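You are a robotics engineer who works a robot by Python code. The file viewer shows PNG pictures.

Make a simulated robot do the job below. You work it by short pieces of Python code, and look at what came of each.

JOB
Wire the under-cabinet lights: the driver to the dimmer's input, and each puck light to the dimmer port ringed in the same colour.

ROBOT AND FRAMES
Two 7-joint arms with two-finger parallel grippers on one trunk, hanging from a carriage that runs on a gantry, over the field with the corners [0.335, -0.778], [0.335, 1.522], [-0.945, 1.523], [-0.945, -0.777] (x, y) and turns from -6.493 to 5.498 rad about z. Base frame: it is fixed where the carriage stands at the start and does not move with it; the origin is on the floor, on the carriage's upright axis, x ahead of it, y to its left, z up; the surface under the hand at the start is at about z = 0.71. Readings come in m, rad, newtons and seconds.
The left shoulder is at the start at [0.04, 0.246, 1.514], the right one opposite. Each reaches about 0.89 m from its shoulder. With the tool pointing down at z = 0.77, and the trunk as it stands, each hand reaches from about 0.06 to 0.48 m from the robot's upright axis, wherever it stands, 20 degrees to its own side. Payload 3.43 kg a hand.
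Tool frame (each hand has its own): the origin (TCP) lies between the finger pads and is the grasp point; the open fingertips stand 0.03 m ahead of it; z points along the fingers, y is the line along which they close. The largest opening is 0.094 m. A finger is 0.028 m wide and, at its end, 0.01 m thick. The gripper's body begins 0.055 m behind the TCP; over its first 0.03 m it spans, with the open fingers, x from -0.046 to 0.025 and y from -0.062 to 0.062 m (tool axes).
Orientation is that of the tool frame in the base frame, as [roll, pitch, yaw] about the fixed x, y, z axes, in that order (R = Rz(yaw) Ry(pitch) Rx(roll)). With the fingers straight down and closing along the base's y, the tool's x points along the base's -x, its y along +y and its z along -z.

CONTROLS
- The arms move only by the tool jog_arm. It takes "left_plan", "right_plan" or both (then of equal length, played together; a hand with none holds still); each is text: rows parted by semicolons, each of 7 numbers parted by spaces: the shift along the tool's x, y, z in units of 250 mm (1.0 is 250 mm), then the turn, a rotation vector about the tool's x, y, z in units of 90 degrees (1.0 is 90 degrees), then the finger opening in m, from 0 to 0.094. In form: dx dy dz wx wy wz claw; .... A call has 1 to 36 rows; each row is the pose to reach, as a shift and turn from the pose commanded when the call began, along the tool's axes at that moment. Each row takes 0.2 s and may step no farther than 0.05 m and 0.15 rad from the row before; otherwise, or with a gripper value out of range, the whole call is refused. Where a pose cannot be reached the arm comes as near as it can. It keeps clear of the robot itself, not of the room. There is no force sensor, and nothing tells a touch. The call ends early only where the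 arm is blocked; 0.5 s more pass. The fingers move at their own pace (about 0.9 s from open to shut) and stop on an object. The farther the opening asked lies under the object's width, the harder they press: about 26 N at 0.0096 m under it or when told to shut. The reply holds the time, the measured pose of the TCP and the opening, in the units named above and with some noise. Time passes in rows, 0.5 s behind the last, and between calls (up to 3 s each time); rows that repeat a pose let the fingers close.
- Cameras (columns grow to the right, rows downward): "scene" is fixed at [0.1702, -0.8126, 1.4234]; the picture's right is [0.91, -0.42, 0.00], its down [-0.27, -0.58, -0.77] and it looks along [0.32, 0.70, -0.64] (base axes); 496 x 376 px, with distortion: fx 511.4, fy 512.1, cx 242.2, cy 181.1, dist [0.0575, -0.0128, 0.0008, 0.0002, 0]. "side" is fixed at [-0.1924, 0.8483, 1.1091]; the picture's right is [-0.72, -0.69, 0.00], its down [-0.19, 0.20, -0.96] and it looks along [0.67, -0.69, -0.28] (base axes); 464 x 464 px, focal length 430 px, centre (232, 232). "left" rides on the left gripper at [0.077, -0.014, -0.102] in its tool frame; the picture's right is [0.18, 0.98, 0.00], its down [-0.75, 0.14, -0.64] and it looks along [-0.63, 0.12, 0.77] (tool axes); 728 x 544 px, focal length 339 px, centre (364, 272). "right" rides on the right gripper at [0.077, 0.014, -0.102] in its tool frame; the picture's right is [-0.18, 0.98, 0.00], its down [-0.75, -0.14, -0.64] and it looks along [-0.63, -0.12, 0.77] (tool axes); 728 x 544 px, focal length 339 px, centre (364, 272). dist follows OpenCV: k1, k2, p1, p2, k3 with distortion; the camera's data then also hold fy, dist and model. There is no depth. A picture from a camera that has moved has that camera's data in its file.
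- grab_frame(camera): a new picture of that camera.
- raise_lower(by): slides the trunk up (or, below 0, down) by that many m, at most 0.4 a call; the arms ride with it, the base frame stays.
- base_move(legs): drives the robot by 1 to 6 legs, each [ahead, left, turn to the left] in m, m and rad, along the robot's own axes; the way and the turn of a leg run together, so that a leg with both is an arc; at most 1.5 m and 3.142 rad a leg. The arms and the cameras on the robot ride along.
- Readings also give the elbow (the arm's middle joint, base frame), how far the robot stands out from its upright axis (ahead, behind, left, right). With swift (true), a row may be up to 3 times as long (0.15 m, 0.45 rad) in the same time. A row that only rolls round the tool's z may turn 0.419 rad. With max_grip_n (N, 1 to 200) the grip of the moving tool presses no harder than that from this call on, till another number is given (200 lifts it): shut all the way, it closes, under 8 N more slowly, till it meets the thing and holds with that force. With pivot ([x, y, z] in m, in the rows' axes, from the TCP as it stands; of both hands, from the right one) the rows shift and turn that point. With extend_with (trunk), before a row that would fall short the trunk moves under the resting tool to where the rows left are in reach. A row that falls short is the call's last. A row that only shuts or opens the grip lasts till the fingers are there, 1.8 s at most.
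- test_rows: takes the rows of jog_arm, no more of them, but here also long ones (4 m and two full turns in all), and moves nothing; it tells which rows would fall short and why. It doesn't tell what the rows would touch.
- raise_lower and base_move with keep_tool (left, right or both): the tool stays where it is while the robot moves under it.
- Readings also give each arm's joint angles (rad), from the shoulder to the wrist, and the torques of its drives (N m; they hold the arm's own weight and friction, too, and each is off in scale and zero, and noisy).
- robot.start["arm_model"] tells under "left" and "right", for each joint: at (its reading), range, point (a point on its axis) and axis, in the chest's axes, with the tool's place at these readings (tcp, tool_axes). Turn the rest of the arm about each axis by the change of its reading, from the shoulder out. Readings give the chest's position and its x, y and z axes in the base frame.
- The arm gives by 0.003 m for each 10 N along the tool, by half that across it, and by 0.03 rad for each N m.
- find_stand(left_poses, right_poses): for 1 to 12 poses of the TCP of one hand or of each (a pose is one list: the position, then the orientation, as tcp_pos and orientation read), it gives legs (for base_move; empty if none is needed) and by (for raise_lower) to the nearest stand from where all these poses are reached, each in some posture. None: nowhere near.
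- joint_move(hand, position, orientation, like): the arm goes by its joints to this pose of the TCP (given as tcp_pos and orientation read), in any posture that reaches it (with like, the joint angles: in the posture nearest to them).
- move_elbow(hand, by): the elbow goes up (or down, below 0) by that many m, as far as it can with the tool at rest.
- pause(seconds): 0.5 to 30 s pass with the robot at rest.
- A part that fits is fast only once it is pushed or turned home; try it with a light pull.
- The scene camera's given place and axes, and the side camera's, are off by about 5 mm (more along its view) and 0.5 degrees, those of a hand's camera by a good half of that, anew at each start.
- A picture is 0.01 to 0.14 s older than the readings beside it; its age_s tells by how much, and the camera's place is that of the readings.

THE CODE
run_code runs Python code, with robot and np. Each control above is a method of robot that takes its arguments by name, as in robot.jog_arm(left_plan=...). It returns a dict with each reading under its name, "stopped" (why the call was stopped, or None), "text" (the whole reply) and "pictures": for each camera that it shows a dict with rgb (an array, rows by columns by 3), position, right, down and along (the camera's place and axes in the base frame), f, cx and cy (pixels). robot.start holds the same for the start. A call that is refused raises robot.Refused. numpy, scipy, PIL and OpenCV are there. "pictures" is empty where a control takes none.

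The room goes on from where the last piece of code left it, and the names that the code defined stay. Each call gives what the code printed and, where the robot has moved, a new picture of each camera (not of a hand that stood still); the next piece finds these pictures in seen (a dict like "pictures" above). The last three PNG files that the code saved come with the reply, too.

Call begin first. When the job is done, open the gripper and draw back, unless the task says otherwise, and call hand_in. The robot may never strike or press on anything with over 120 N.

Request:
begin()

```text
The code runs in /workdir/runs/start0.
clock: 0.0
left_tcp_pos: [0.432, 0.5839, 1.0346]
left_orientation: [-3.141, -0.001, 3.141]
left_opening: 0.0938
left_joint angles: [0.291, 0.253, 0.63, 1.314, 0.187, -1.7, -0.857]
left_joint torques: [18.25, 7.97, -0.12, 8.63, -0.26, -0.25, 0.09]
left_elbow: [0.1577, 0.3503, 1.2097]
right_tcp_pos: [0.5673, -0.3203, 1.003]
right_orientation: [3.139, 0.0, -3.141]
right_opening: 0.0941
right_joint angles: [0.435, 0.051, 0.105, 1.145, 0.14, -1.583, -0.257]
right_joint torques: [18.69, 1.04, -1.5, 7.92, 0.11, 0.08, -0.02]
right_elbow: [0.2116, -0.2688, 1.2193]
trunk travel left (down, up): [-0.667, 0.114]
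robot x, y, heading: [-0.004, 0.0012, -0.003]
stands out: [0.615, 0.094, 0.646, 0.382]
chest position: [0.0019, 0.001, 1.5135]
chest axes: [[1.0, 0.0, 0.0], [0.0, 1.0, 0.0], [0.0, 0.0, 1.0]]
at 0 s; pictures: scene, right, left, side
```

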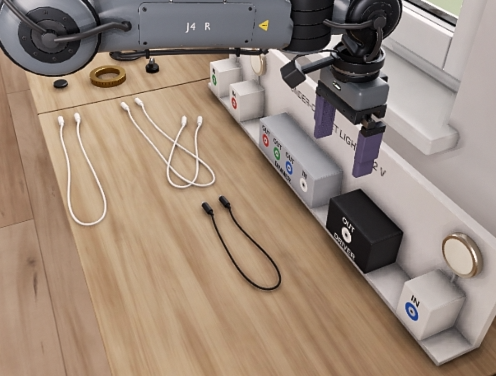

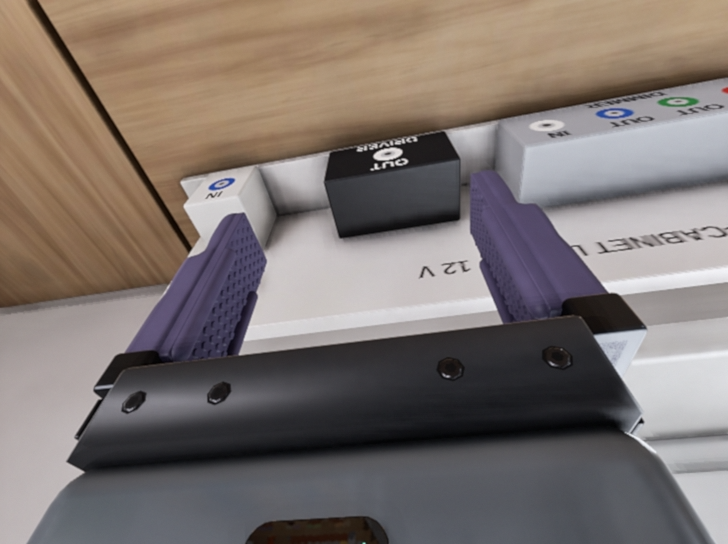

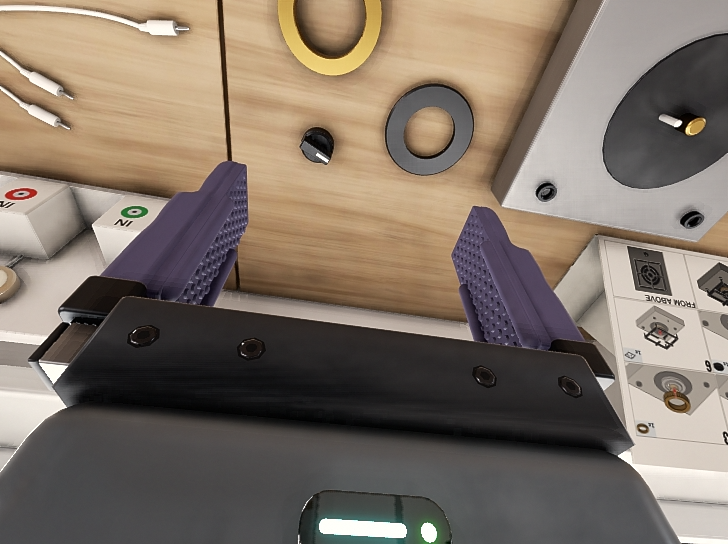

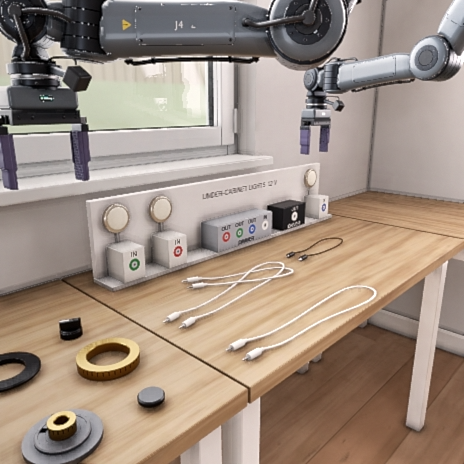

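```python
import json
print(robot.start.keys())
for k,v in robot.start.items():
    if k!='pictures': print(k, v)
for k,p in robot.start['pictures'].items():
    print(k,{a:b for a,b in p.items() if a!='rgb'})
from PIL import Image
import cv2
def save(name,img,s=1,box=None):
    im=Image.fromarray(img)
    if box: im=im.crop(box)
    im=im.resize((int(im.width*s),int(im.height*s)),Image.LANCZOS)
    im.save(name)
P=robot.start['pictures']
save('a.png',P['scene']['rgb'],3)
save('b.png',P['side']['rgb'],3)
```

```text
dict_keys(['stopped', 'text', 'clock', 'left_tcp_pos', 'left_orientation', 'left_opening', 'left_joint angles', 'left_joint torques', 'left_elbow', 'right_tcp_pos', 'right_orientation', 'right_opening', 'right_joint angles', 'right_joint torques', 'right_elbow', 'trunk travel left (down, up)', 'robot x, y, heading', 'stands out', 'chest position', 'chest axes', 'pictures', 'arm_model'])
stopped None
text clock: 0.0
left_tcp_pos: [0.432, 0.5839, 1.0346]
left_orientation: [-3.141, -0.001, 3.141]
left_opening: 0.0938
left_joint angles: [0.291, 0.253, 0.63, 1.314, 0.187, -1.7, -0.857]
left_joint torques: [18.25, 7.97, -0.12, 8.63, -0.26, -0.25, 0.09]
left_elbow: [0.1577, 0.3503, 1.2097]
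right_tcp_pos: [0.5673, -0.3203, 1.003]
right_orientation: [3.139, 0.0, -3.141]
right_opening: 0.0941
right_joint angles: [0.435, 0.051, 0.105, 1.145, 0.14, -1.583, -0.257]
right_joint torques: [18.69, 1.04, -1.5, 7.92, 0.11, 0.08, -0.02]
right_elbow: [0.2116, -0.2688, 1.2193]
trunk travel left (down, up): [-0.667, 0.114]
robot x, y, heading: [-0.004, 0.0012, -0.003]
stands out: [0.615, 0.094, 0.646, 0.382]
chest position: [0.0019, 0.001, 1.5135]
chest axes: [[1.0, 0.0, 0.0], [0.0, 1.0, 0.0], [0.0, 0.0, 1.0]]
clock 0.0
left_tcp_pos [0.432, 0.5839, 1.0346]
left_orientation [-3.141, -0.001, 3.141]
left_opening 0.0938
left_joint angles [0.291, 0.253, 0.63, 1.314, 0.187, -1.7, -0.857]
left_joint torques [18.25, 7.97, -0.12, 8.63, -0.26, -0.25, 0.09]
left_elbow [0.1577, 0.3503, 1.2097]
right_tcp_pos [0.5673, -0.3203, 1.003]
right_orientation [3.139, 0.0, -3.141]
right_opening 0.0941
right_joint angles [0.435, 0.051, 0.105, 1.145, 0.14, -1.583, -0.257]
right_joint torques [18.69, 1.04, -1.5, 7.92, 0.11, 0.08, -0.02]
right_elbow [0.2116, -0.2688, 1.2193]
trunk travel left (down, up) [-0.667, 0.114]
robot x, y, heading [-0.004, 0.0012, -0.003]
stands out [0.615, 0.094, 0.646, 0.382]
chest position [0.0019, 0.001, 1.5135]
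chest axes [[1.0, 0.0, 0.0], [0.0, 1.0, 0.0], [0.0, 0.0, 1.0]]
arm_model {'left': {'at': [0.2913, 0.2522, 0.62989, 1.31458, 0.18745, -1.69908, -0.85783], 'range': [[-1.15192, 2.96706], [-0.40143, 2.56563], [-2.56563, 2.56563], [0.03491, 2.51327], [-1.46608, 1.46608], [-2.00713, 2.00713], [-3.00197, 3.00197]], 'point': [[0.04, 0.1732, 0.0], [0.04, 0.2462, 0.0], [0.0683, 0.2715, -0.0943], [0.1571, 0.3486, -0.3026], [0.3801, 0.5257, -0.298], [0.4308, 0.5843, -0.288], [0.4308, 0.5843, -0.343]], 'axis': [[0.0, -1.0, 0.0], [0.9579, 0.0, 0.2873], [-0.2782, -0.2496, 0.9275], [0.6222, -0.7825, -0.024], [-0.0837, -0.0969, 0.9918], [0.7564, -0.6542, -0.0001], [0.0, -0.0001, 1.0]], 'slides': [False, False, False, False, False, False, False], 'tcp': [0.4308, 0.5843, -0.478], 'tool_axes': [[-1.0, 0.0, 0.0], [0.0, 1.0, 0.0001], [0.0, 0.0001, -1.0]]}, 'right': {'at': [0.43476, 0.05096, 0.10559, 1.14546, 0.13998, -1.58319, -0.25726], 'range': [[-1.15192, 2.96706], [-0.40143, 2.56563], [-2.56563, 2.56563], [0.03491, 2.51327], [-1.46608, 1.46608], [-2.00713, 2.00713], [-3.00197, 3.00197]], 'point': [[0.04, -0.1732, 0.0], [0.04, -0.2462, 0.0], [0.0828, -0.2514, -0.092], [0.2107, -0.2667, -0.2936], [0.4921, -0.2999, -0.3214], [0.5677, -0.3198, -0.3204], [0.5677, -0.3198, -0.3754]], 'axis': [[0.0, -1.0, 0.0], [-0.9069, 0.0, -0.4213], [0.4207, -0.051, -0.9058], [-0.1169, -0.9931, 0.0016], [0.012, -0.003, -0.9999], [-0.2542, -0.9671, -0.0001], [0.0, 0.0001, -1.0]], 'slides': [False, False, False, False, False, False, False], 'tcp': [0.5677, -0.3198, -0.5104], 'tool_axes': [[-1.0, -0.0002, 0.0], [-0.0002, 1.0, 0.0001], [0.0, 0.0001, -1.0]]}}
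scene {'position': array([ 0.1702, -0.8126,  1.4234]), 'right': array([ 0.9098, -0.4151,  0.    ]), 'down': array([-0.2653, -0.5815, -0.7691]), 'along': array([ 0.3193,  0.6997, -0.6392]), 'f': 511.4, 'cx': 242.2, 'cy': 181.1, 'fy': 512.1, 'dist': array([ 0.0575, -0.0128,  0.0008,  0.0002,  0.    ]), 'model': 'radial', 'age_s': 0.032}
right {'position': array([ 0.4885, -0.3058,  1.1034]), 'right': array([ 0.1824,  0.9832, -0.    ]), 'down': array([ 0.7546, -0.14  ,  0.641 ]), 'along': array([ 0.6303, -0.117 , -0.7675]), 'f': 338.6, 'cx': 364.0, 'cy': 272.0, 'age_s': 0.03}
left {'position': array([0.3536, 0.5705, 1.1369]), 'right': array([-0.1852,  0.9827,  0.001 ]), 'down': array([0.7533, 0.1413, 0.6423]), 'along': array([ 0.631 ,  0.1198, -0.7665]), 'f': 338.6, 'cx': 364.0, 'cy': 272.0, 'age_s': 0.03}
side {'position': array([-0.1924,  0.8483,  1.1091]), 'right': array([-0.7215, -0.6924,  0.    ]), 'down': array([-0.1923,  0.2004, -0.9607]), 'along': array([ 0.6651, -0.6931, -0.2778]), 'f': 430.0, 'cx': 232.0, 'cy': 232.0, 'age_s': 0.038}
at 0 s; pictures: a.png, b.png
```

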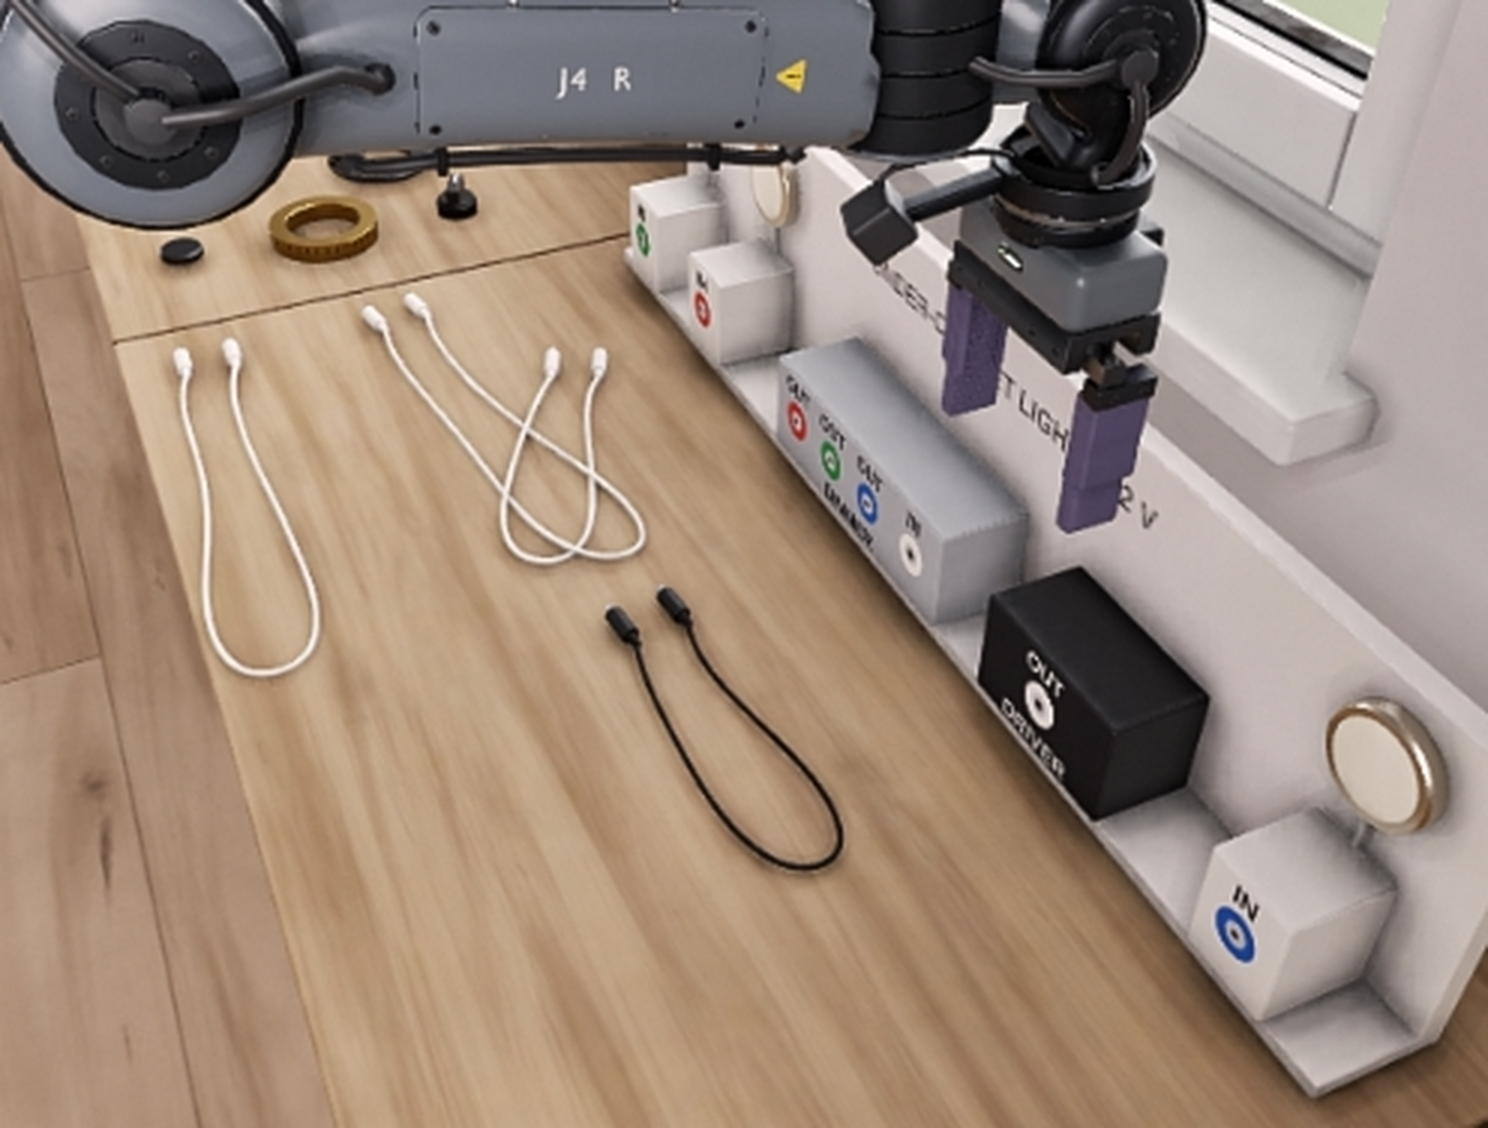

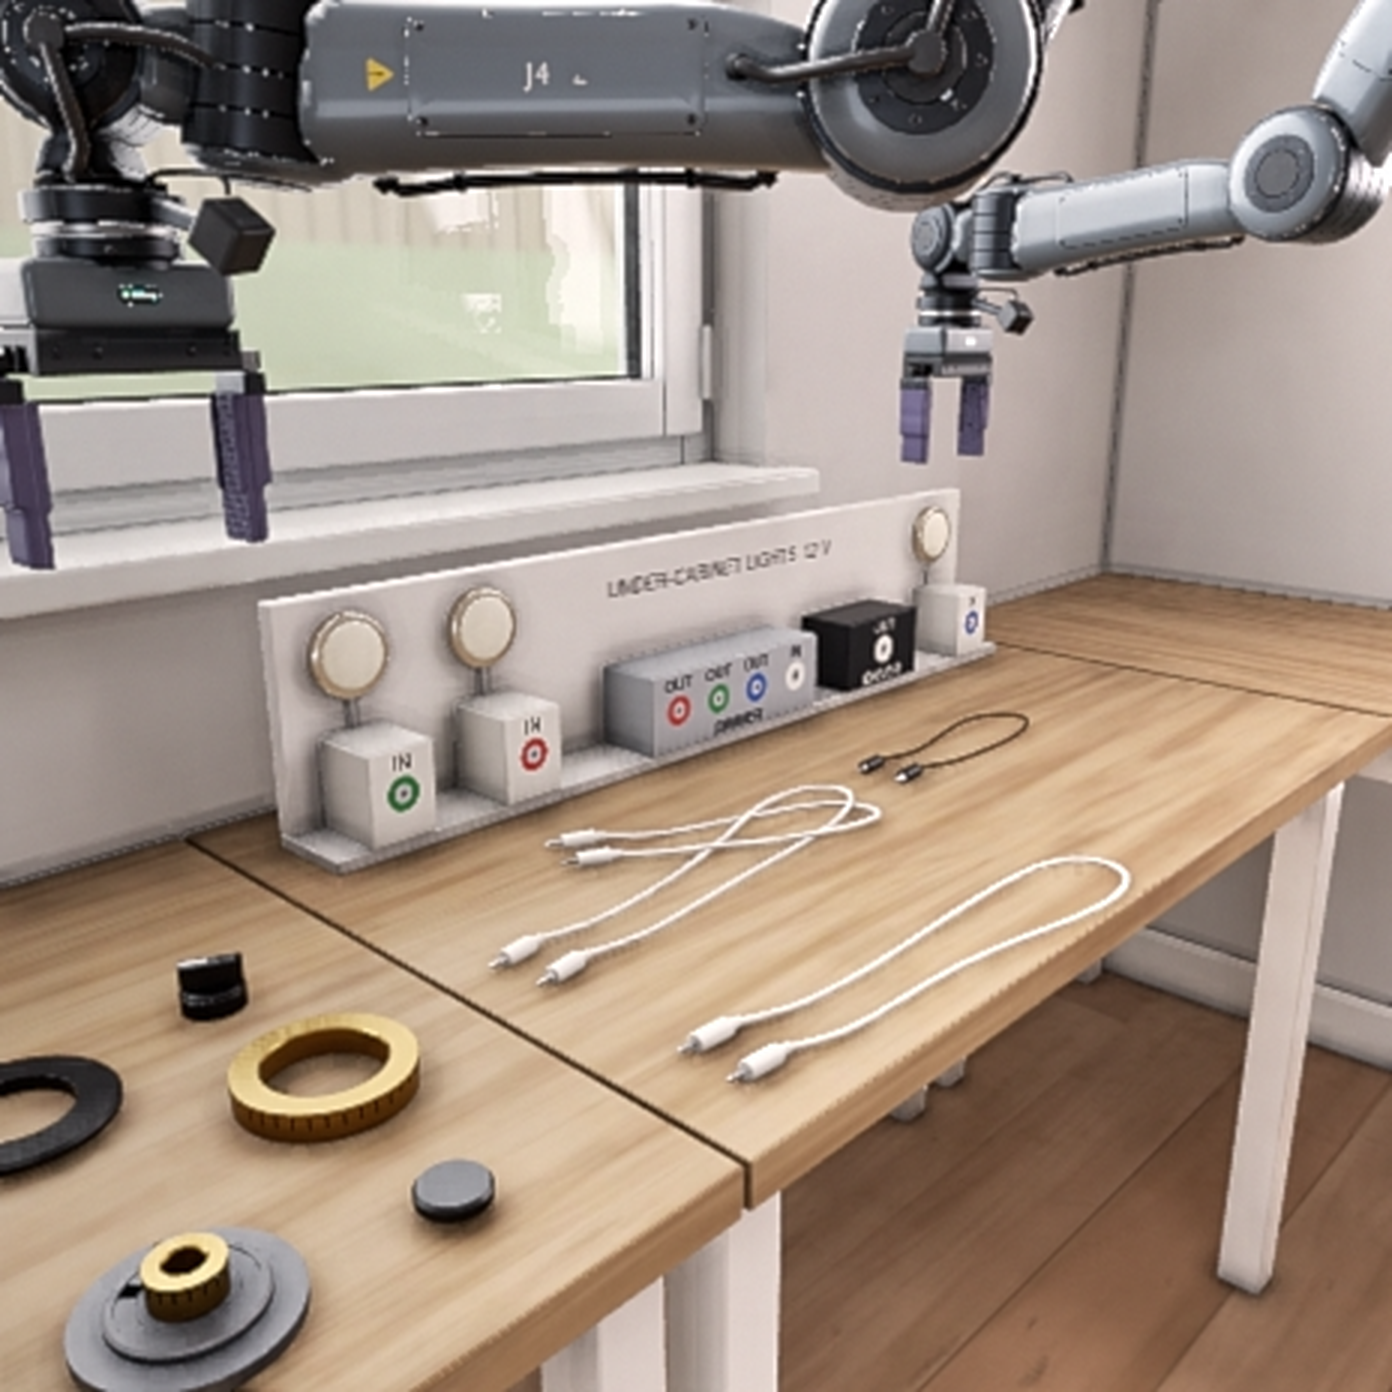

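```python
from scipy.spatial.transform import Rotation as Rot
np.set_printoptions(precision=4,suppress=True,linewidth=150)
def camR(c): return np.array([c['right'],c['down'],c['along']]).T
def ray(c,u,v):
    fy=c.get('fy',c['f'])
    if 'dist' in c:
        K=np.array([[c['f'],0,c['cx']],[0,fy,c['cy']],[0,0,1.]])
        x,y=cv2.undistortPoints(np.array([[[u,v]]],float),K,np.array(c['dist']))[0,0]
    else: x,y=(u-c['cx'])/c['f'],(v-c['cy'])/fy
    d=camR(c)@np.array([x,y,1.]); return np.array(c['position']),d/np.linalg.norm(d)
def proj(c,p):
    q=camR(c).T@(np.array(p)-c['position']); x,y=q[0]/q[2],q[1]/q[2]
    if 'dist' in c:
        k1,k2,p1,p2,k3=c['dist']; r2=x*x+y*y; f=1+k1*r2+k2*r2*r2+k3*r2**3
        x,y=x*f+2*p1*x*y+p2*(r2+2*x*x), y*f+p1*(r2+2*y*y)+2*p2*x*y
    return np.array([c['f']*x+c['cx'],c.get('fy',c['f'])*y+c['cy']])
def tri(rays):
    A=np.zeros((3,3));b=np.zeros(3)
    for o,d in rays:
        M=np.eye(3)-np.outer(d,d);A+=M;b+=M@o
    p=np.linalg.solve(A,b)
    return p,[float(np.linalg.norm((np.eye(3)-np.outer(d,d))@(p-o))) for o,d in rays]
def onz(c,u,v,z):
    o,d=ray(c,u,v); return o+d*(z-o[2])/d[2]
sc=dict(pg=(642,240),pr=(702,311),dr=(797,421),dg=(831,460),db=(867,504),di=(910,553),drv=(1039,705),pb=(1235,934))
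sd=dict(pg=(403,793),pr=(534,753),dr=(679,710),dg=(719,698),db=(757,687),di=(795,676),drv=(883,649),pb=(971,622))
S0={}
for k in sc:
    p,e=tri([ray(P['scene'],sc[k][0]/3,sc[k][1]/3),ray(P['side'],sd[k][0]/3,sd[k][1]/3)]);S0[k]=p;print(k,p,np.round(e,4))
pl=dict(A1=((183,360),(762,1061)),A2=((232,350),(715,1033)),B1=((373,317),(567,965)),B2=((416,305),(520,948)),C1=((552,360),(592,857)),C2=((599,360),(577,838)),K1=((621,624),(908,773)),K2=((673,604),(872,764)))
for k,(a,b) in pl.items():
    p,e=tri([ray(P['scene'],a[0]/3,a[1]/3),ray(P['side'],b[0]/3,b[1]/3)]);print(k,p,np.round(e,4))
```

```text
pg [0.6114 0.3322 0.76  ] [0.0036 0.0036]
pr [0.6125 0.2017 0.7596] [0.0044 0.0044]
dr [0.6137 0.0274 0.7595] [0.0041 0.0041]
dg [ 0.6138 -0.0274  0.7598] [0.0039 0.0039]
db [ 0.6136 -0.0829  0.7594] [0.0042 0.0042]
di [ 0.6141 -0.1421  0.7593] [0.0038 0.0038]
drv [ 0.6151 -0.297   0.759 ] [0.0048 0.0048]
pb [ 0.6152 -0.4771  0.7599] [0.0052 0.0052]
A1 [0.2126 0.3701 0.717 ] [0.0033 0.0033]
A2 [0.2515 0.3673 0.7176] [0.0024 0.0024]
B1 [0.3734 0.3731 0.7173] [0.0033 0.0033]
B2 [0.4134 0.3787 0.7168] [0.0035 0.0035]
C1 [0.4928 0.2457 0.7161] [0.003 0.003]
C2 [0.5289 0.2293 0.7163] [0.0032 0.0032]
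K1 [ 0.4282 -0.081   0.7151] [0.0051 0.0051]
K2 [ 0.4672 -0.0781  0.7155] [0.0041 0.0041]
at 0 s; pictures: none, as the robot has not moved
```

```python
tr=dict(A=[(186,378),(186,420),(200,470),(207,520),(205,580),(208,630),(228,662),(262,674),(298,662),(317,625),(311,575),(287,520),(255,460),(235,410),(234,368)],
B=[(384,330),(405,365),(450,425),(500,485),(540,530),(580,552),(620,555),(642,535),(632,505),(590,472),(530,432),(480,392),(445,350),(427,318)],
C=[(550,378),(535,408),(515,455),(504,505),(510,545),(540,562),(575,552),(592,510),(590,460),(588,410),(597,378)],
K=[(636,642),(645,680),(675,745),(715,810),(760,852),(805,867),(838,848),(835,805),(800,758),(750,712),(705,665),(688,622)])
for k,t in tr.items():
    pts=np.array([onz(P['scene'],u/3,v/3,0.712) for u,v in t]); print(k,np.linalg.norm(np.diff(pts,axis=0),axis=1).sum(),pts.min(0),pts.max(0))
last=robot.start
def Rm(e): return Rot.from_euler('xyz',e).as_matrix()
def pose(h,r=None):
    r=r or last; return np.array(r[h+'_tcp_pos'],float),Rm(r[h+'_orientation'])
R0=np.array([[-1,0,0],[0,1,0],[0,0,-1.]])
def Rz(a): return Rot.from_euler('z',a,degrees=True).as_matrix()
def Ry(a): return Rot.from_euler('y',a,degrees=True).as_matrix()
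def Rx(a): return Rot.from_euler('x',a,degrees=True).as_matrix()
def eul(R): return [float(x) for x in Rot.from_matrix(R).as_euler('xyz')]
for h in('left','right'):
    p,R=pose(h); c=P[h]; print(h,R.T@(c['position']-p)); print(R.T@camR(c))
print(robot.find_stand(right_poses=[[0.6,-0.48,0.78]+eul(R0),[0.6,0.03,0.78]+eul(R0),[0.43,-0.08,0.73]+eul(Rz(90)@R0)]))
```

```text
A 0.78952096507529 [ 0.169  -0.0291  0.712 ] [0.2463 0.3461 0.712 ]
B 0.7796568649678693 [ 0.3753 -0.014   0.712 ] [0.4798 0.3565 0.712 ]
C 0.5024142947055142 [0.3822 0.0025 0.712 ] [0.5167 0.2227 0.712 ]
K 0.4696106430063509 [ 0.4143 -0.3183  0.712 ] [ 0.4828 -0.0993  0.712 ]
left [ 0.0785 -0.0135 -0.1022]
[[ 0.1858 -0.7526 -0.6317]
 [ 0.9826  0.1414  0.1206]
 [-0.0014 -0.6431  0.7658]]
right [ 0.0788  0.0148 -0.1004]
[[-0.183  -0.7545 -0.6302]
 [ 0.9831 -0.1388 -0.1194]
 [ 0.0025 -0.6414  0.7672]]
{'stopped': None, 'text': 'legs: [[0.15, 0.0, 0.0]]\nby: -0.3', 'legs': [[0.15, 0.0, 0.0]], 'by': -0.3, 'pictures': {}}
at 0 s; pictures: scene, side
```

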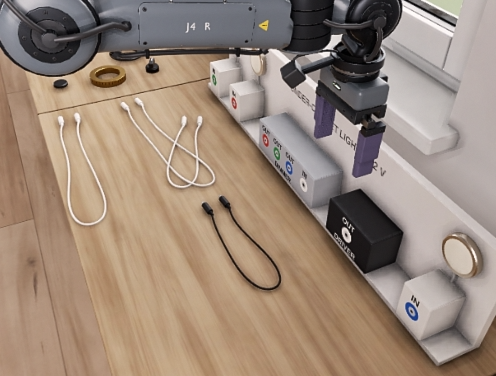

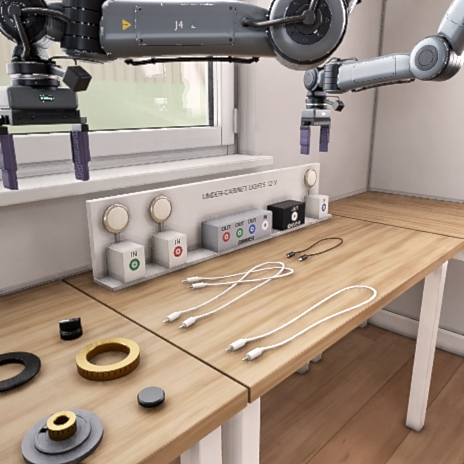

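```python
from scipy.spatial.transform import Slerp
OP={'left':0.094,'right':0.094}
LOG=[]
def upd(r):
    global last
    if 'left_tcp_pos' in r: last=r
    if r.get('stopped'): print('STOPPED:',r['stopped'])
    return r
def rows_for(h,wps,step=0.03,astep=0.12,base=None):
    p0,R0_=base or pose(h); out=[]; pp,RR=p0,R0_
    for w in wps:
        p,R,o=w; p=np.array(p,float)
        ang=Rot.from_matrix(RR.T@R).magnitude()
        n=max(1,int(np.ceil(max(np.linalg.norm(p-pp)/step,ang/astep))))
        rv=Rot.from_matrix(RR.T@R).as_rotvec()
        for i in range(1,n+1):
            t=i/n; pi=pp+(p-pp)*t; Ri=RR@Rot.from_rotvec(rv*t).as_matrix()
            out.append((pi,Ri,o))
        pp,RR=p,R
    return out
def fmt(rows,base):
    p0,R0_=base
    return '; '.join(' '.join('%.5f'%x for x in list(R0_.T@(p-p0)/0.25)+list(Rot.from_matrix(R0_.T@R).as_rotvec()/(np.pi/2))+[o]) for p,R,o in rows)
def go(h,p=None,R=None,o=None,step=0.03,astep=0.12,via=(),hold=0,**kw):
    b=pose(h)
    if p is None:p=b[0]
    if R is None:R=b[1]
    if o is None:o=OP[h]
    OP[h]=o
    rows=rows_for(h,[(a,c,o) for a,c in via]+[(p,R,o)],step,astep); rows+= [rows[-1]]*hold
    while rows:
        ch,rows=rows[:36],rows[36:]
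        r=upd(robot.jog_arm(**{h+'_plan':fmt(ch,b)},**kw)); b=ch[-1][:2]
        if r.get('stopped'): break
    pm,Rm_=pose(h); print(h,'at',pm,'err',np.round((pm-p)*1000,1),'mm',np.round(np.degrees(Rot.from_matrix(Rm_@R.T).as_rotvec()),2),'deg open',last[h+'_opening'])
    return r
r=go('right',[0.40,-0.18,0.95],R0)
print(r['text'])
r=go('left',[0.42,0.24,0.97],R0)
print(r['text'])
```

```text
right at [ 0.4004 -0.1804  0.9488] err [ 0.4 -0.4 -1.2] mm [ 0.03 -0.11  0.03] deg open 0.0941
clock: 2.1
left_tcp_pos: [0.4321, 0.5839, 1.0347]
left_orientation: [-3.141, -0.001, 3.141]
left_opening: 0.0938
left_joint angles: [0.291, 0.253, 0.63, 1.314, 0.187, -1.7, -0.859]
left_joint torques: [18.23, 7.92, 0.31, 9.14, -0.23, -0.21, 0.08]
left_elbow: [0.1577, 0.3503, 1.2097]
right_tcp_pos: [0.4004, -0.1804, 0.9488]
right_orientation: [3.141, 0.002, -3.141]
right_opening: 0.0941
right_joint angles: [-0.07, 0.016, -0.239, 1.635, 0.278, -1.562, -0.037]
right_joint torques: [9.12, -3.82, -1.34, 7.2, -0.06, -0.18, -0.21]
right_elbow: [0.044, -0.2428, 1.1719]
right joints allow a turn about the tool's z of: [4.189, -4.538]
trunk travel left (down, up): [-0.667, 0.114]
robot x, y, heading: [-0.004, 0.0012, -0.003]
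stands out: [0.485, 0.094, 0.646, 0.306]
chest position: [0.002, 0.0009, 1.5135]
chest axes: [[1.0, 0.0, 0.0001], [0.0, 1.0, -0.0001], [-0.0001, 0.0001, 1.0]]
left at [0.4176 0.2402 0.97  ] err [-2.4  0.2  0. ] mm [ 0.03  0.06 -0.03] deg open 0.0938
clock: 5.0
left_tcp_pos: [0.4176, 0.2402, 0.97]
left_orientation: [3.141, -0.001, 3.141]
left_opening: 0.0938
left_joint angles: [-0.03, 0.024, -0.115, 1.649, 0.387, -1.621, -0.271]
left_joint torques: [13.31, -1.28, 0.08, 8.89, -0.25, -0.34, 0.06]
left_elbow: [0.0595, 0.2511, 1.1744]
right_tcp_pos: [0.4001, -0.1794, 0.9508]
right_orientation: [3.139, 0.0, -3.141]
right_opening: 0.0941
right_joint angles: [-0.068, 0.014, -0.237, 1.634, 0.276, -1.564, -0.038]
right_joint torques: [8.9, -2.87, -1.08, 7.79, -0.09, -0.02, 0.0]
right_elbow: [0.044, -0.2428, 1.1719]
left joints allow a turn about the tool's z of: [4.189, -4.189]
trunk travel left (down, up): [-0.667, 0.114]
robot x, y, heading: [-0.004, 0.0012, -0.003]
stands out: [0.466, 0.094, 0.307, 0.305]
chest position: [0.0019, 0.0012, 1.5135]
chest axes: [[1.0, 0.0001, 0.0], [-0.0001, 1.0, 0.0002], [0.0, -0.0002, 1.0]]
at 5 s; pictures: scene, right, left, side
```

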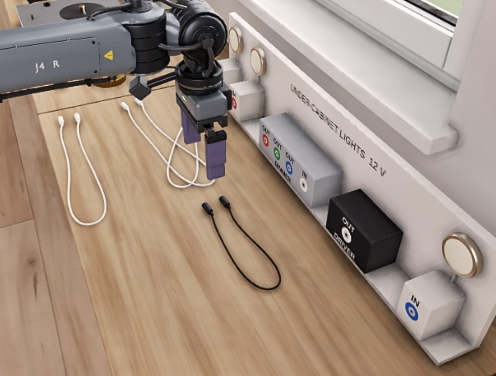

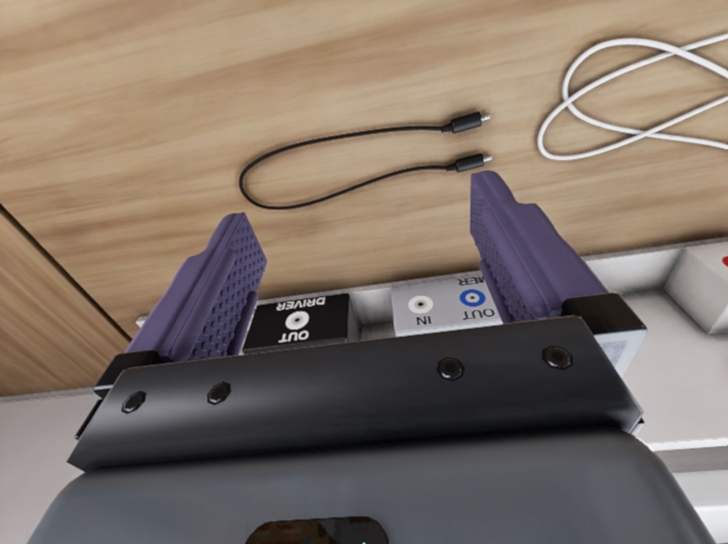

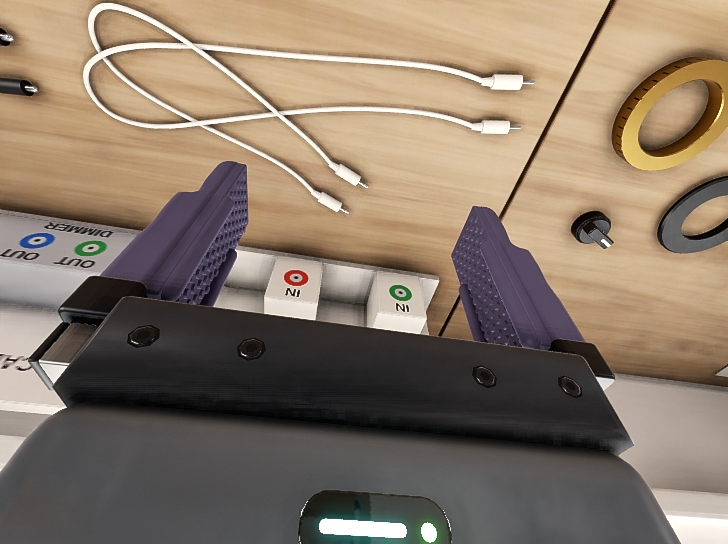

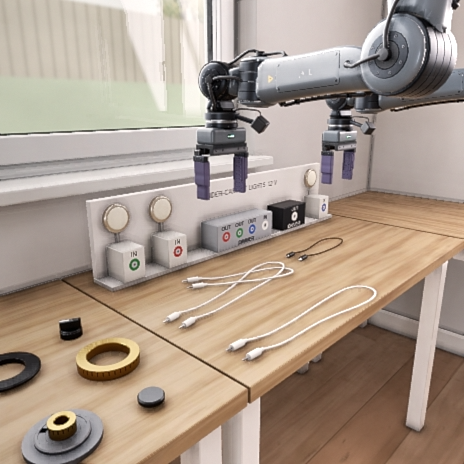

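```python
save('a.png',seen['left']['rgb'],4,(60,0,400,230))
save('b.png',seen['right']['rgb'],4,(420,20,728,200))
for i in range(5):
    r=upd(robot.pause(seconds=0.5)); print(r['left_tcp_pos'],r['right_tcp_pos'],r['right_orientation'],r['right_joint angles'])
    g=robot.grab_frame(camera='right'); c=g['pictures']['right']; print('   ',c['position'],c['along'],c['right'])
print(g.keys())
```

```text
[0.4175, 0.24, 0.97] [0.4, -0.1797, 0.9508] [3.139, 0.0, -3.141] [-0.068, 0.014, -0.237, 1.634, 0.276, -1.564, -0.038]
    [ 0.3218 -0.1647  1.0498] [ 0.6301 -0.1173 -0.7675] [0.1834 0.9831 0.0002]
[0.4175, 0.24, 0.97] [0.4001, -0.1797, 0.9508] [3.139, 0.0, -3.141] [-0.068, 0.014, -0.237, 1.634, 0.276, -1.564, -0.038]
    [ 0.3218 -0.1646  1.0498] [ 0.6302 -0.1173 -0.7675] [0.1834 0.983  0.0003]
[0.4175, 0.24, 0.97] [0.4001, -0.1797, 0.9508] [3.139, 0.0, -3.141] [-0.068, 0.014, -0.237, 1.634, 0.276, -1.564, -0.038]
    [ 0.3218 -0.1647  1.0498] [ 0.6302 -0.1173 -0.7675] [0.1833 0.9831 0.0003]
[0.4175, 0.2401, 0.97] [0.4001, -0.1797, 0.9508] [3.139, 0.0, -3.141] [-0.068, 0.014, -0.237, 1.634, 0.276, -1.564, -0.038]
    [ 0.3218 -0.1647  1.0498] [ 0.6302 -0.1173 -0.7675] [0.1833 0.9831 0.0002]
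[0.4175, 0.2401, 0.97] [0.4001, -0.1797, 0.9508] [3.139, 0.0, -3.141] [-0.068, 0.014, -0.237, 1.634, 0.276, -1.564, -0.038]
    [ 0.3218 -0.1647  1.0498] [ 0.6302 -0.1173 -0.7675] [0.1833 0.9831 0.0002]
dict_keys(['stopped', 'text', 'taken', 'pictures'])
at 8 s; pictures: scene, side, a.png, b.png
```

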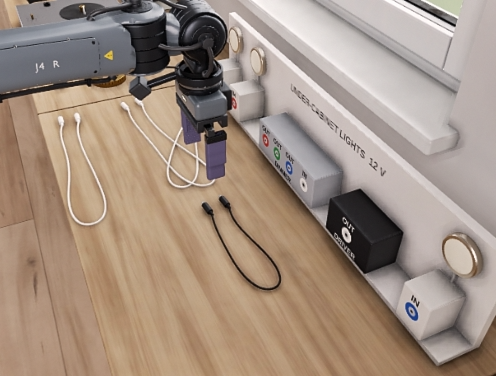

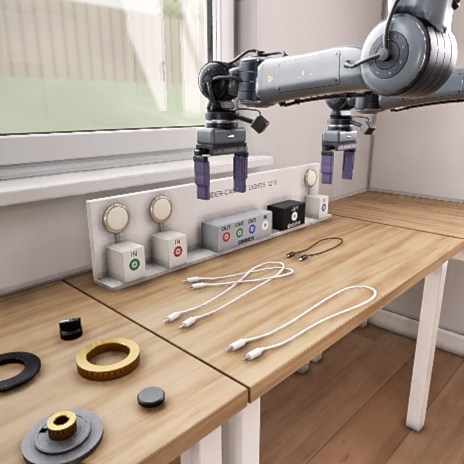

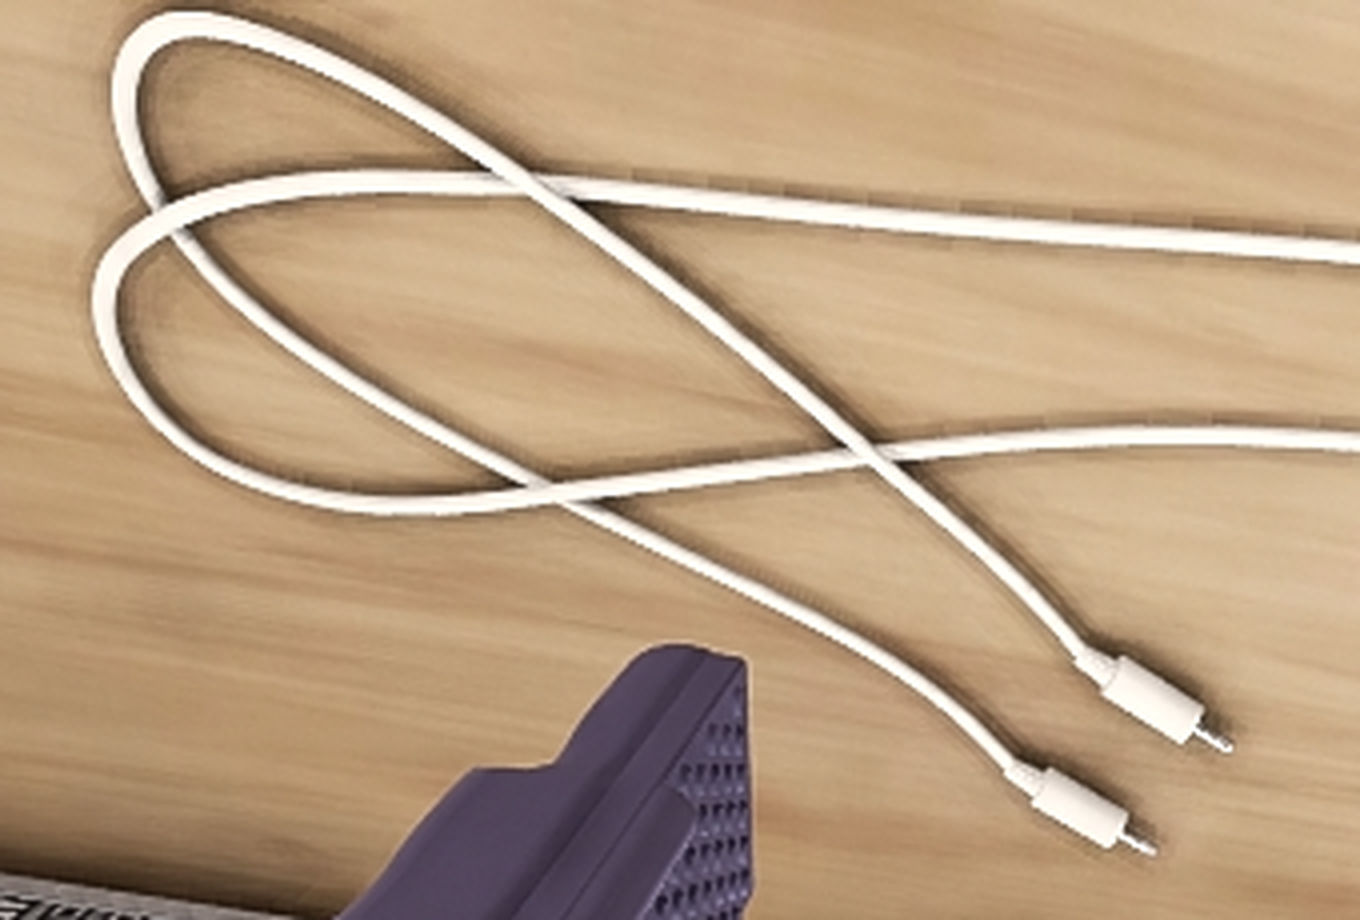

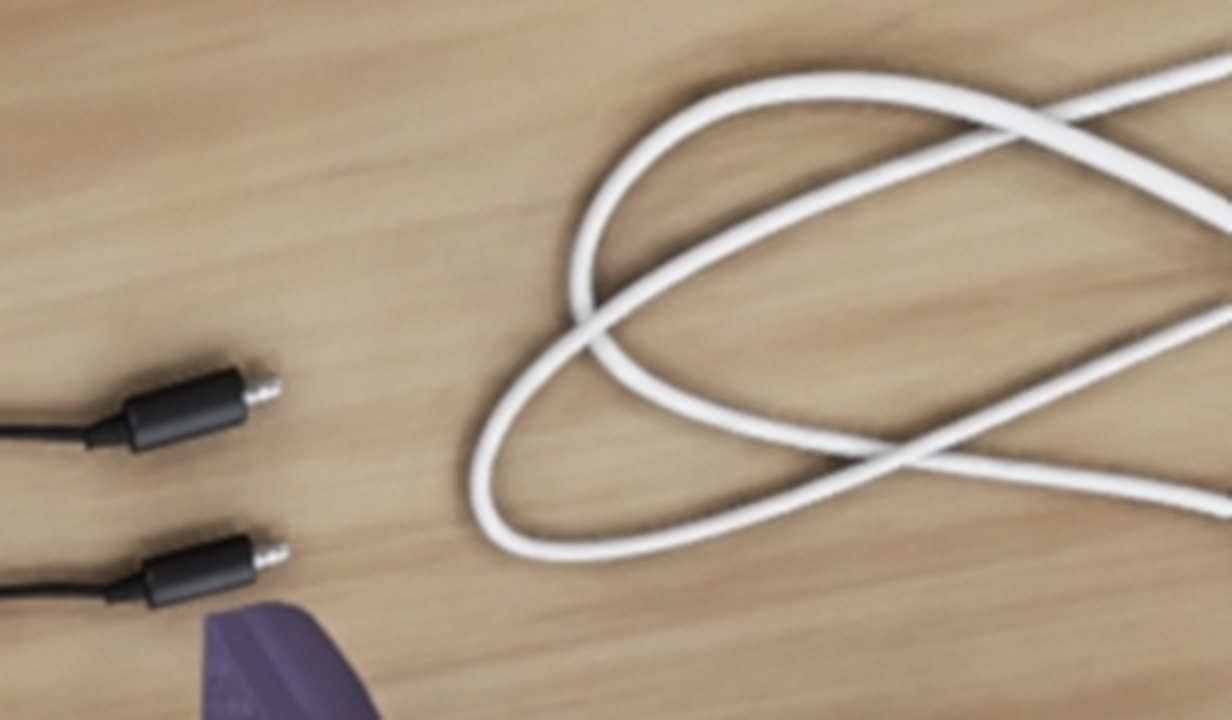

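```python
r=upd(robot.raise_lower(by=-0.18,keep_tool='both')); print(r['text'])
r=upd(robot.base_move(legs=[[0.08,0,0]],keep_tool='both')); print(r['text'])
```

```text
clock: 8.8
left_tcp_pos: [0.4177, 0.2399, 0.9703]
left_orientation: [-3.141, -0.001, 3.141]
left_opening: 0.0938
left_joint angles: [-0.021, 0.075, -0.162, 1.752, 0.442, -1.735, -0.272]
left_joint torques: [13.79, -1.04, 0.48, 8.67, -0.25, -0.2, 0.13]
left_elbow: [0.0643, 0.2666, 1.1383]
left hand out of reach, approached as far as the arm can: row 1
right_tcp_pos: [0.402, -0.1799, 0.9504]
right_orientation: [3.139, 0.0, -3.141]
right_opening: 0.0941
right_joint angles: [-0.061, 0.052, -0.279, 1.742, 0.332, -1.676, -0.047]
right_joint torques: [9.35, -3.76, -0.87, 7.23, -0.07, 0.08, -0.11]
right_elbow: [0.0505, -0.2563, 1.1341]
trunk travel left (down, up): [-0.626, 0.155]
robot x, y, heading: [-0.004, 0.0012, -0.003]
stands out: [0.466, 0.094, 0.323, 0.315]
chest position: [0.0007, 0.0013, 1.474]
chest axes: [[1.0, 0.0, 0.0001], [0.0, 1.0, 0.0], [-0.0001, 0.0, 1.0]]
clock: 11.2
left_tcp_pos: [0.4174, 0.24, 0.9701]
left_orientation: [-3.141, -0.001, 3.141]
left_opening: 0.0938
left_joint angles: [-0.253, 0.12, -0.187, 1.977, 0.463, -1.723, -0.248]
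left_joint torques: [8.33, -0.46, 0.3, 8.38, -0.22, -0.29, 0.13]
left_elbow: [0.0689, 0.28, 1.14]
right_tcp_pos: [0.4002, -0.1795, 0.9499]
right_orientation: [3.139, 0.0, -3.141]
right_opening: 0.0941
right_joint angles: [-0.278, 0.133, -0.34, 1.953, 0.36, -1.653, 0.005]
right_joint torques: [4.91, -0.82, -1.02, 7.45, 0.03, 0.04, -0.05]
right_elbow: [0.054, -0.2798, 1.1414]
trunk travel left (down, up): [-0.628, 0.153]
robot x, y, heading: [0.0857, -0.0007, -0.004]
stands out: [0.385, 0.094, 0.34, 0.345]
chest position: [0.0812, 0.0013, 1.4756]
chest axes: [[1.0, 0.0, -0.0002], [0.0, 1.0, 0.0], [0.0002, 0.0, 1.0]]
at 11 s; pictures: scene, side
```

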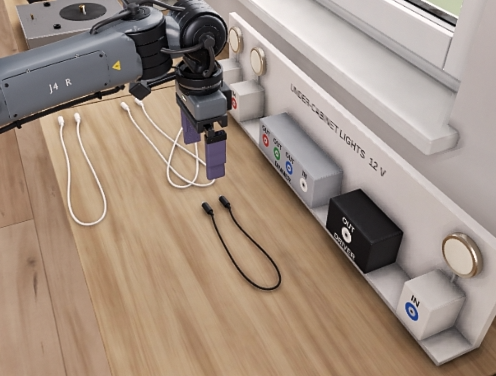

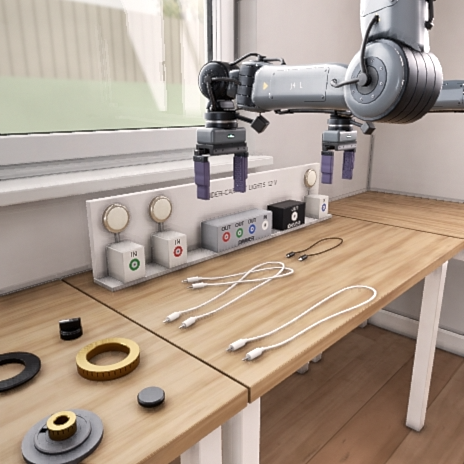

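```python
r=upd(robot.raise_lower(by=-0.09)); print(r['text'])
def test(h,p,R,via=()):
    b=pose(h); rows=[(np.array(a,float),c,OP[h]) for a,c in via]+[(np.array(p,float),R,OP[h])]
    try: t=robot.test_rows(**{h+'_plan':fmt(rows,b)})['text']
    except robot.Refused as e: t='REF '+str(e)
    print(h,np.round(p,3),t)
test('right',[0.6,-0.14,0.78],R0)
test('right',[0.6,-0.30,0.78],R0)
test('right',[0.6,-0.48,0.78],R0)
test('right',[0.43,-0.08,0.74],Rz(90)@R0)
test('left',[0.6,0.33,0.78],R0)
test('left',[0.6,0.03,0.78],R0)
test('left',[0.56,0.0,0.8],Rz(-90)@R0)
```

```text
clock: 12.9
left_tcp_pos: [0.4197, 0.2402, 0.8803]
left_orientation: [-3.141, -0.001, 3.141]
left_opening: 0.0938
left_joint angles: [-0.253, 0.117, -0.185, 1.974, 0.464, -1.717, -0.25]
left_joint torques: [7.78, -0.47, 0.25, 8.53, -0.27, -0.18, 0.07]
left_elbow: [0.0633, 0.2815, 1.0547]
right_tcp_pos: [0.4008, -0.1803, 0.8601]
right_orientation: [3.139, 0.0, -3.141]
right_opening: 0.0941
right_joint angles: [-0.278, 0.131, -0.34, 1.948, 0.365, -1.648, -0.002]
right_joint torques: [4.32, -1.98, -0.32, 7.96, -0.02, 0.15, -0.05]
right_elbow: [0.0554, -0.2795, 1.0567]
trunk travel left (down, up): [-0.538, 0.243]
robot x, y, heading: [0.0858, -0.0007, -0.004]
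stands out: [0.386, 0.094, 0.34, 0.344]
chest position: [0.0801, -0.0007, 1.3861]
chest axes: [[1.0, 0.0, 0.0], [0.0, 1.0, 0.0], [0.0, 0.0, 1.0]]
right [ 0.6  -0.14  0.78] every row is in reach
right [ 0.6  -0.3   0.78] every row is in reach
right [ 0.6  -0.48  0.78] every row is in reach
right [ 0.43 -0.08  0.74] every row is in reach
left [0.6  0.33 0.78] every row is in reach
left [0.6  0.03 0.78] every row is in reach
left [0.56 0.   0.8 ] every row is in reach
at 13 s; pictures: scene, right, left, side
```

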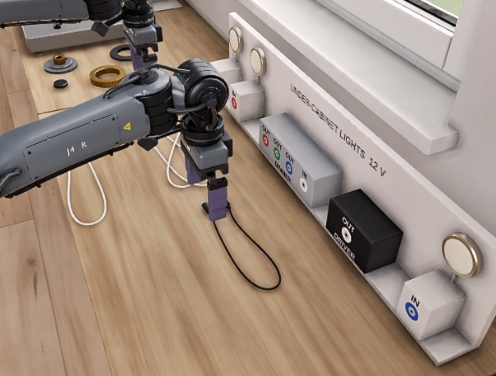

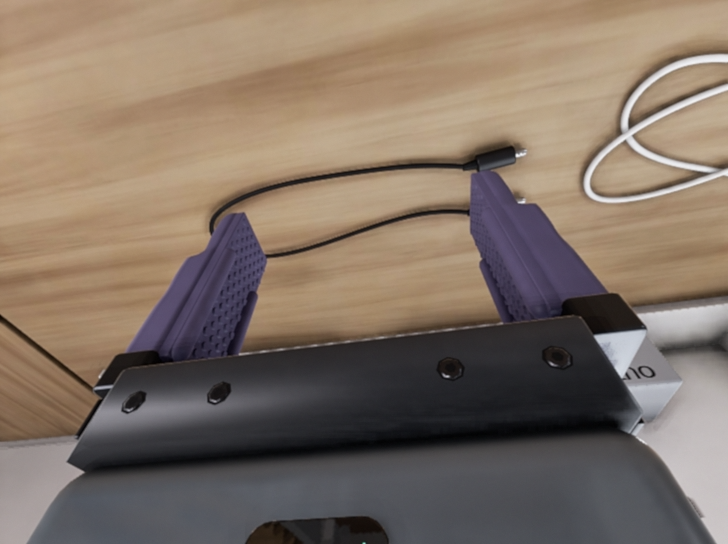

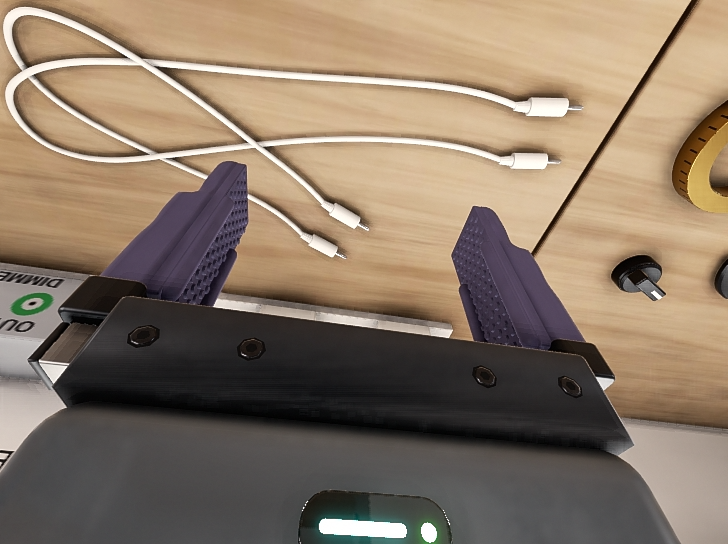

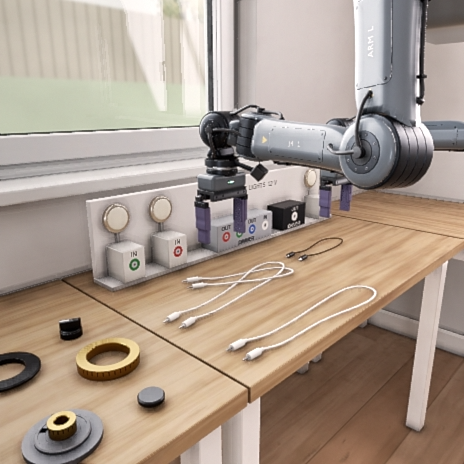

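```python
V=[]
def snap(h,wait=0.5):
    if wait: upd(robot.pause(seconds=wait))
    c=dict(robot.grab_frame(camera=h)['pictures'][h]); c['hand']=h
    if h in('left','right'):
        c['tp'],c['tR']=pose(h); c['q']=last[h+'_joint angles']; c['chest']=last['chest position']
    V.append(c); return c
def sheet(name,cs,s=0.5,n=3,box=None):
    ims=[Image.fromarray(c['rgb']) for c in cs]
    if box: ims=[i.crop(box) for i in ims]
    w,h=int(ims[0].width*s),int(ims[0].height*s)
    S=Image.new('RGB',(w*n,h*((len(ims)+n-1)//n)))
    for i,im in enumerate(ims): S.paste(im.resize((w,h),Image.LANCZOS),(w*(i%n),h*(i//n)))
    S.save(name)
cal=[([0.54,-0.30,0.82],R0),([0.55,-0.22,0.86],R0),([0.55,-0.12,0.81],R0),([0.53,-0.12,0.84],Rz(35)@R0),([0.53,-0.08,0.84],Rz(-35)@R0),([0.50,-0.10,0.84],Ry(-20)@R0),([0.53,-0.14,0.90],Ry(12)@R0),([0.53,-0.2,0.85],Rz(60)@R0),([0.53,-0.22,0.85],Rz(-50)@R0)]
for p,R in cal:
    go('right',p,R); c=snap('right'); print('   ',c['tR'].T@(c['position']-c['tp']))
sheet('a.png',V,0.7)
```

```text
right at [ 0.5401 -0.2987  0.819 ] err [ 0.1  1.3 -1. ] mm [0.21 0.06 0.03] deg open 0.0941
    [ 0.077   0.0134 -0.1028]
right at [ 0.5497 -0.2204  0.861 ] err [-0.3 -0.4  1. ] mm [-0.09 -0.23  0.09] deg open 0.0941
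    [ 0.0781  0.0152 -0.1003]
right at [ 0.5502 -0.1196  0.8091] err [ 0.2  0.4 -0.9] mm [-0.38  0.11 -0.03] deg open 0.0941
    [ 0.0792  0.0147 -0.1017]
right at [ 0.529  -0.1192  0.8406] err [-1.   0.8  0.6] mm [-0.01 -0.15 -0.02] deg open 0.0941
    [ 0.0776  0.0135 -0.1001]
right at [ 0.5305 -0.081   0.8402] err [ 0.5 -1.   0.2] mm [ 0.23 -0.03 -0.44] deg open 0.0941
    [ 0.0766  0.0132 -0.1012]
right at [ 0.5    -0.101   0.8393] err [ 0.  -1.  -0.7] mm [0.14 0.06 0.02] deg open 0.0941
    [ 0.0783  0.017  -0.1009]
right at [ 0.5303 -0.1383  0.9003] err [0.3 1.7 0.3] mm [ 0.15 -0.14  0.29] deg open 0.0941
    [ 0.0785  0.0148 -0.1009]
right at [ 0.5301 -0.14    0.8986] err [ 0.1 60.  48.6] mm [ -6.21  10.67 -59.01] deg open 0.0941
    [ 0.0786  0.0158 -0.1018]
right at [ 0.5302 -0.2198  0.8509] err [0.2 0.2 0.9] mm [-0.18  0.04 -0.11] deg open 0.0941
    [ 0.0786  0.0149 -0.1005]
at 32 s; pictures: scene, right, side, a.png
```

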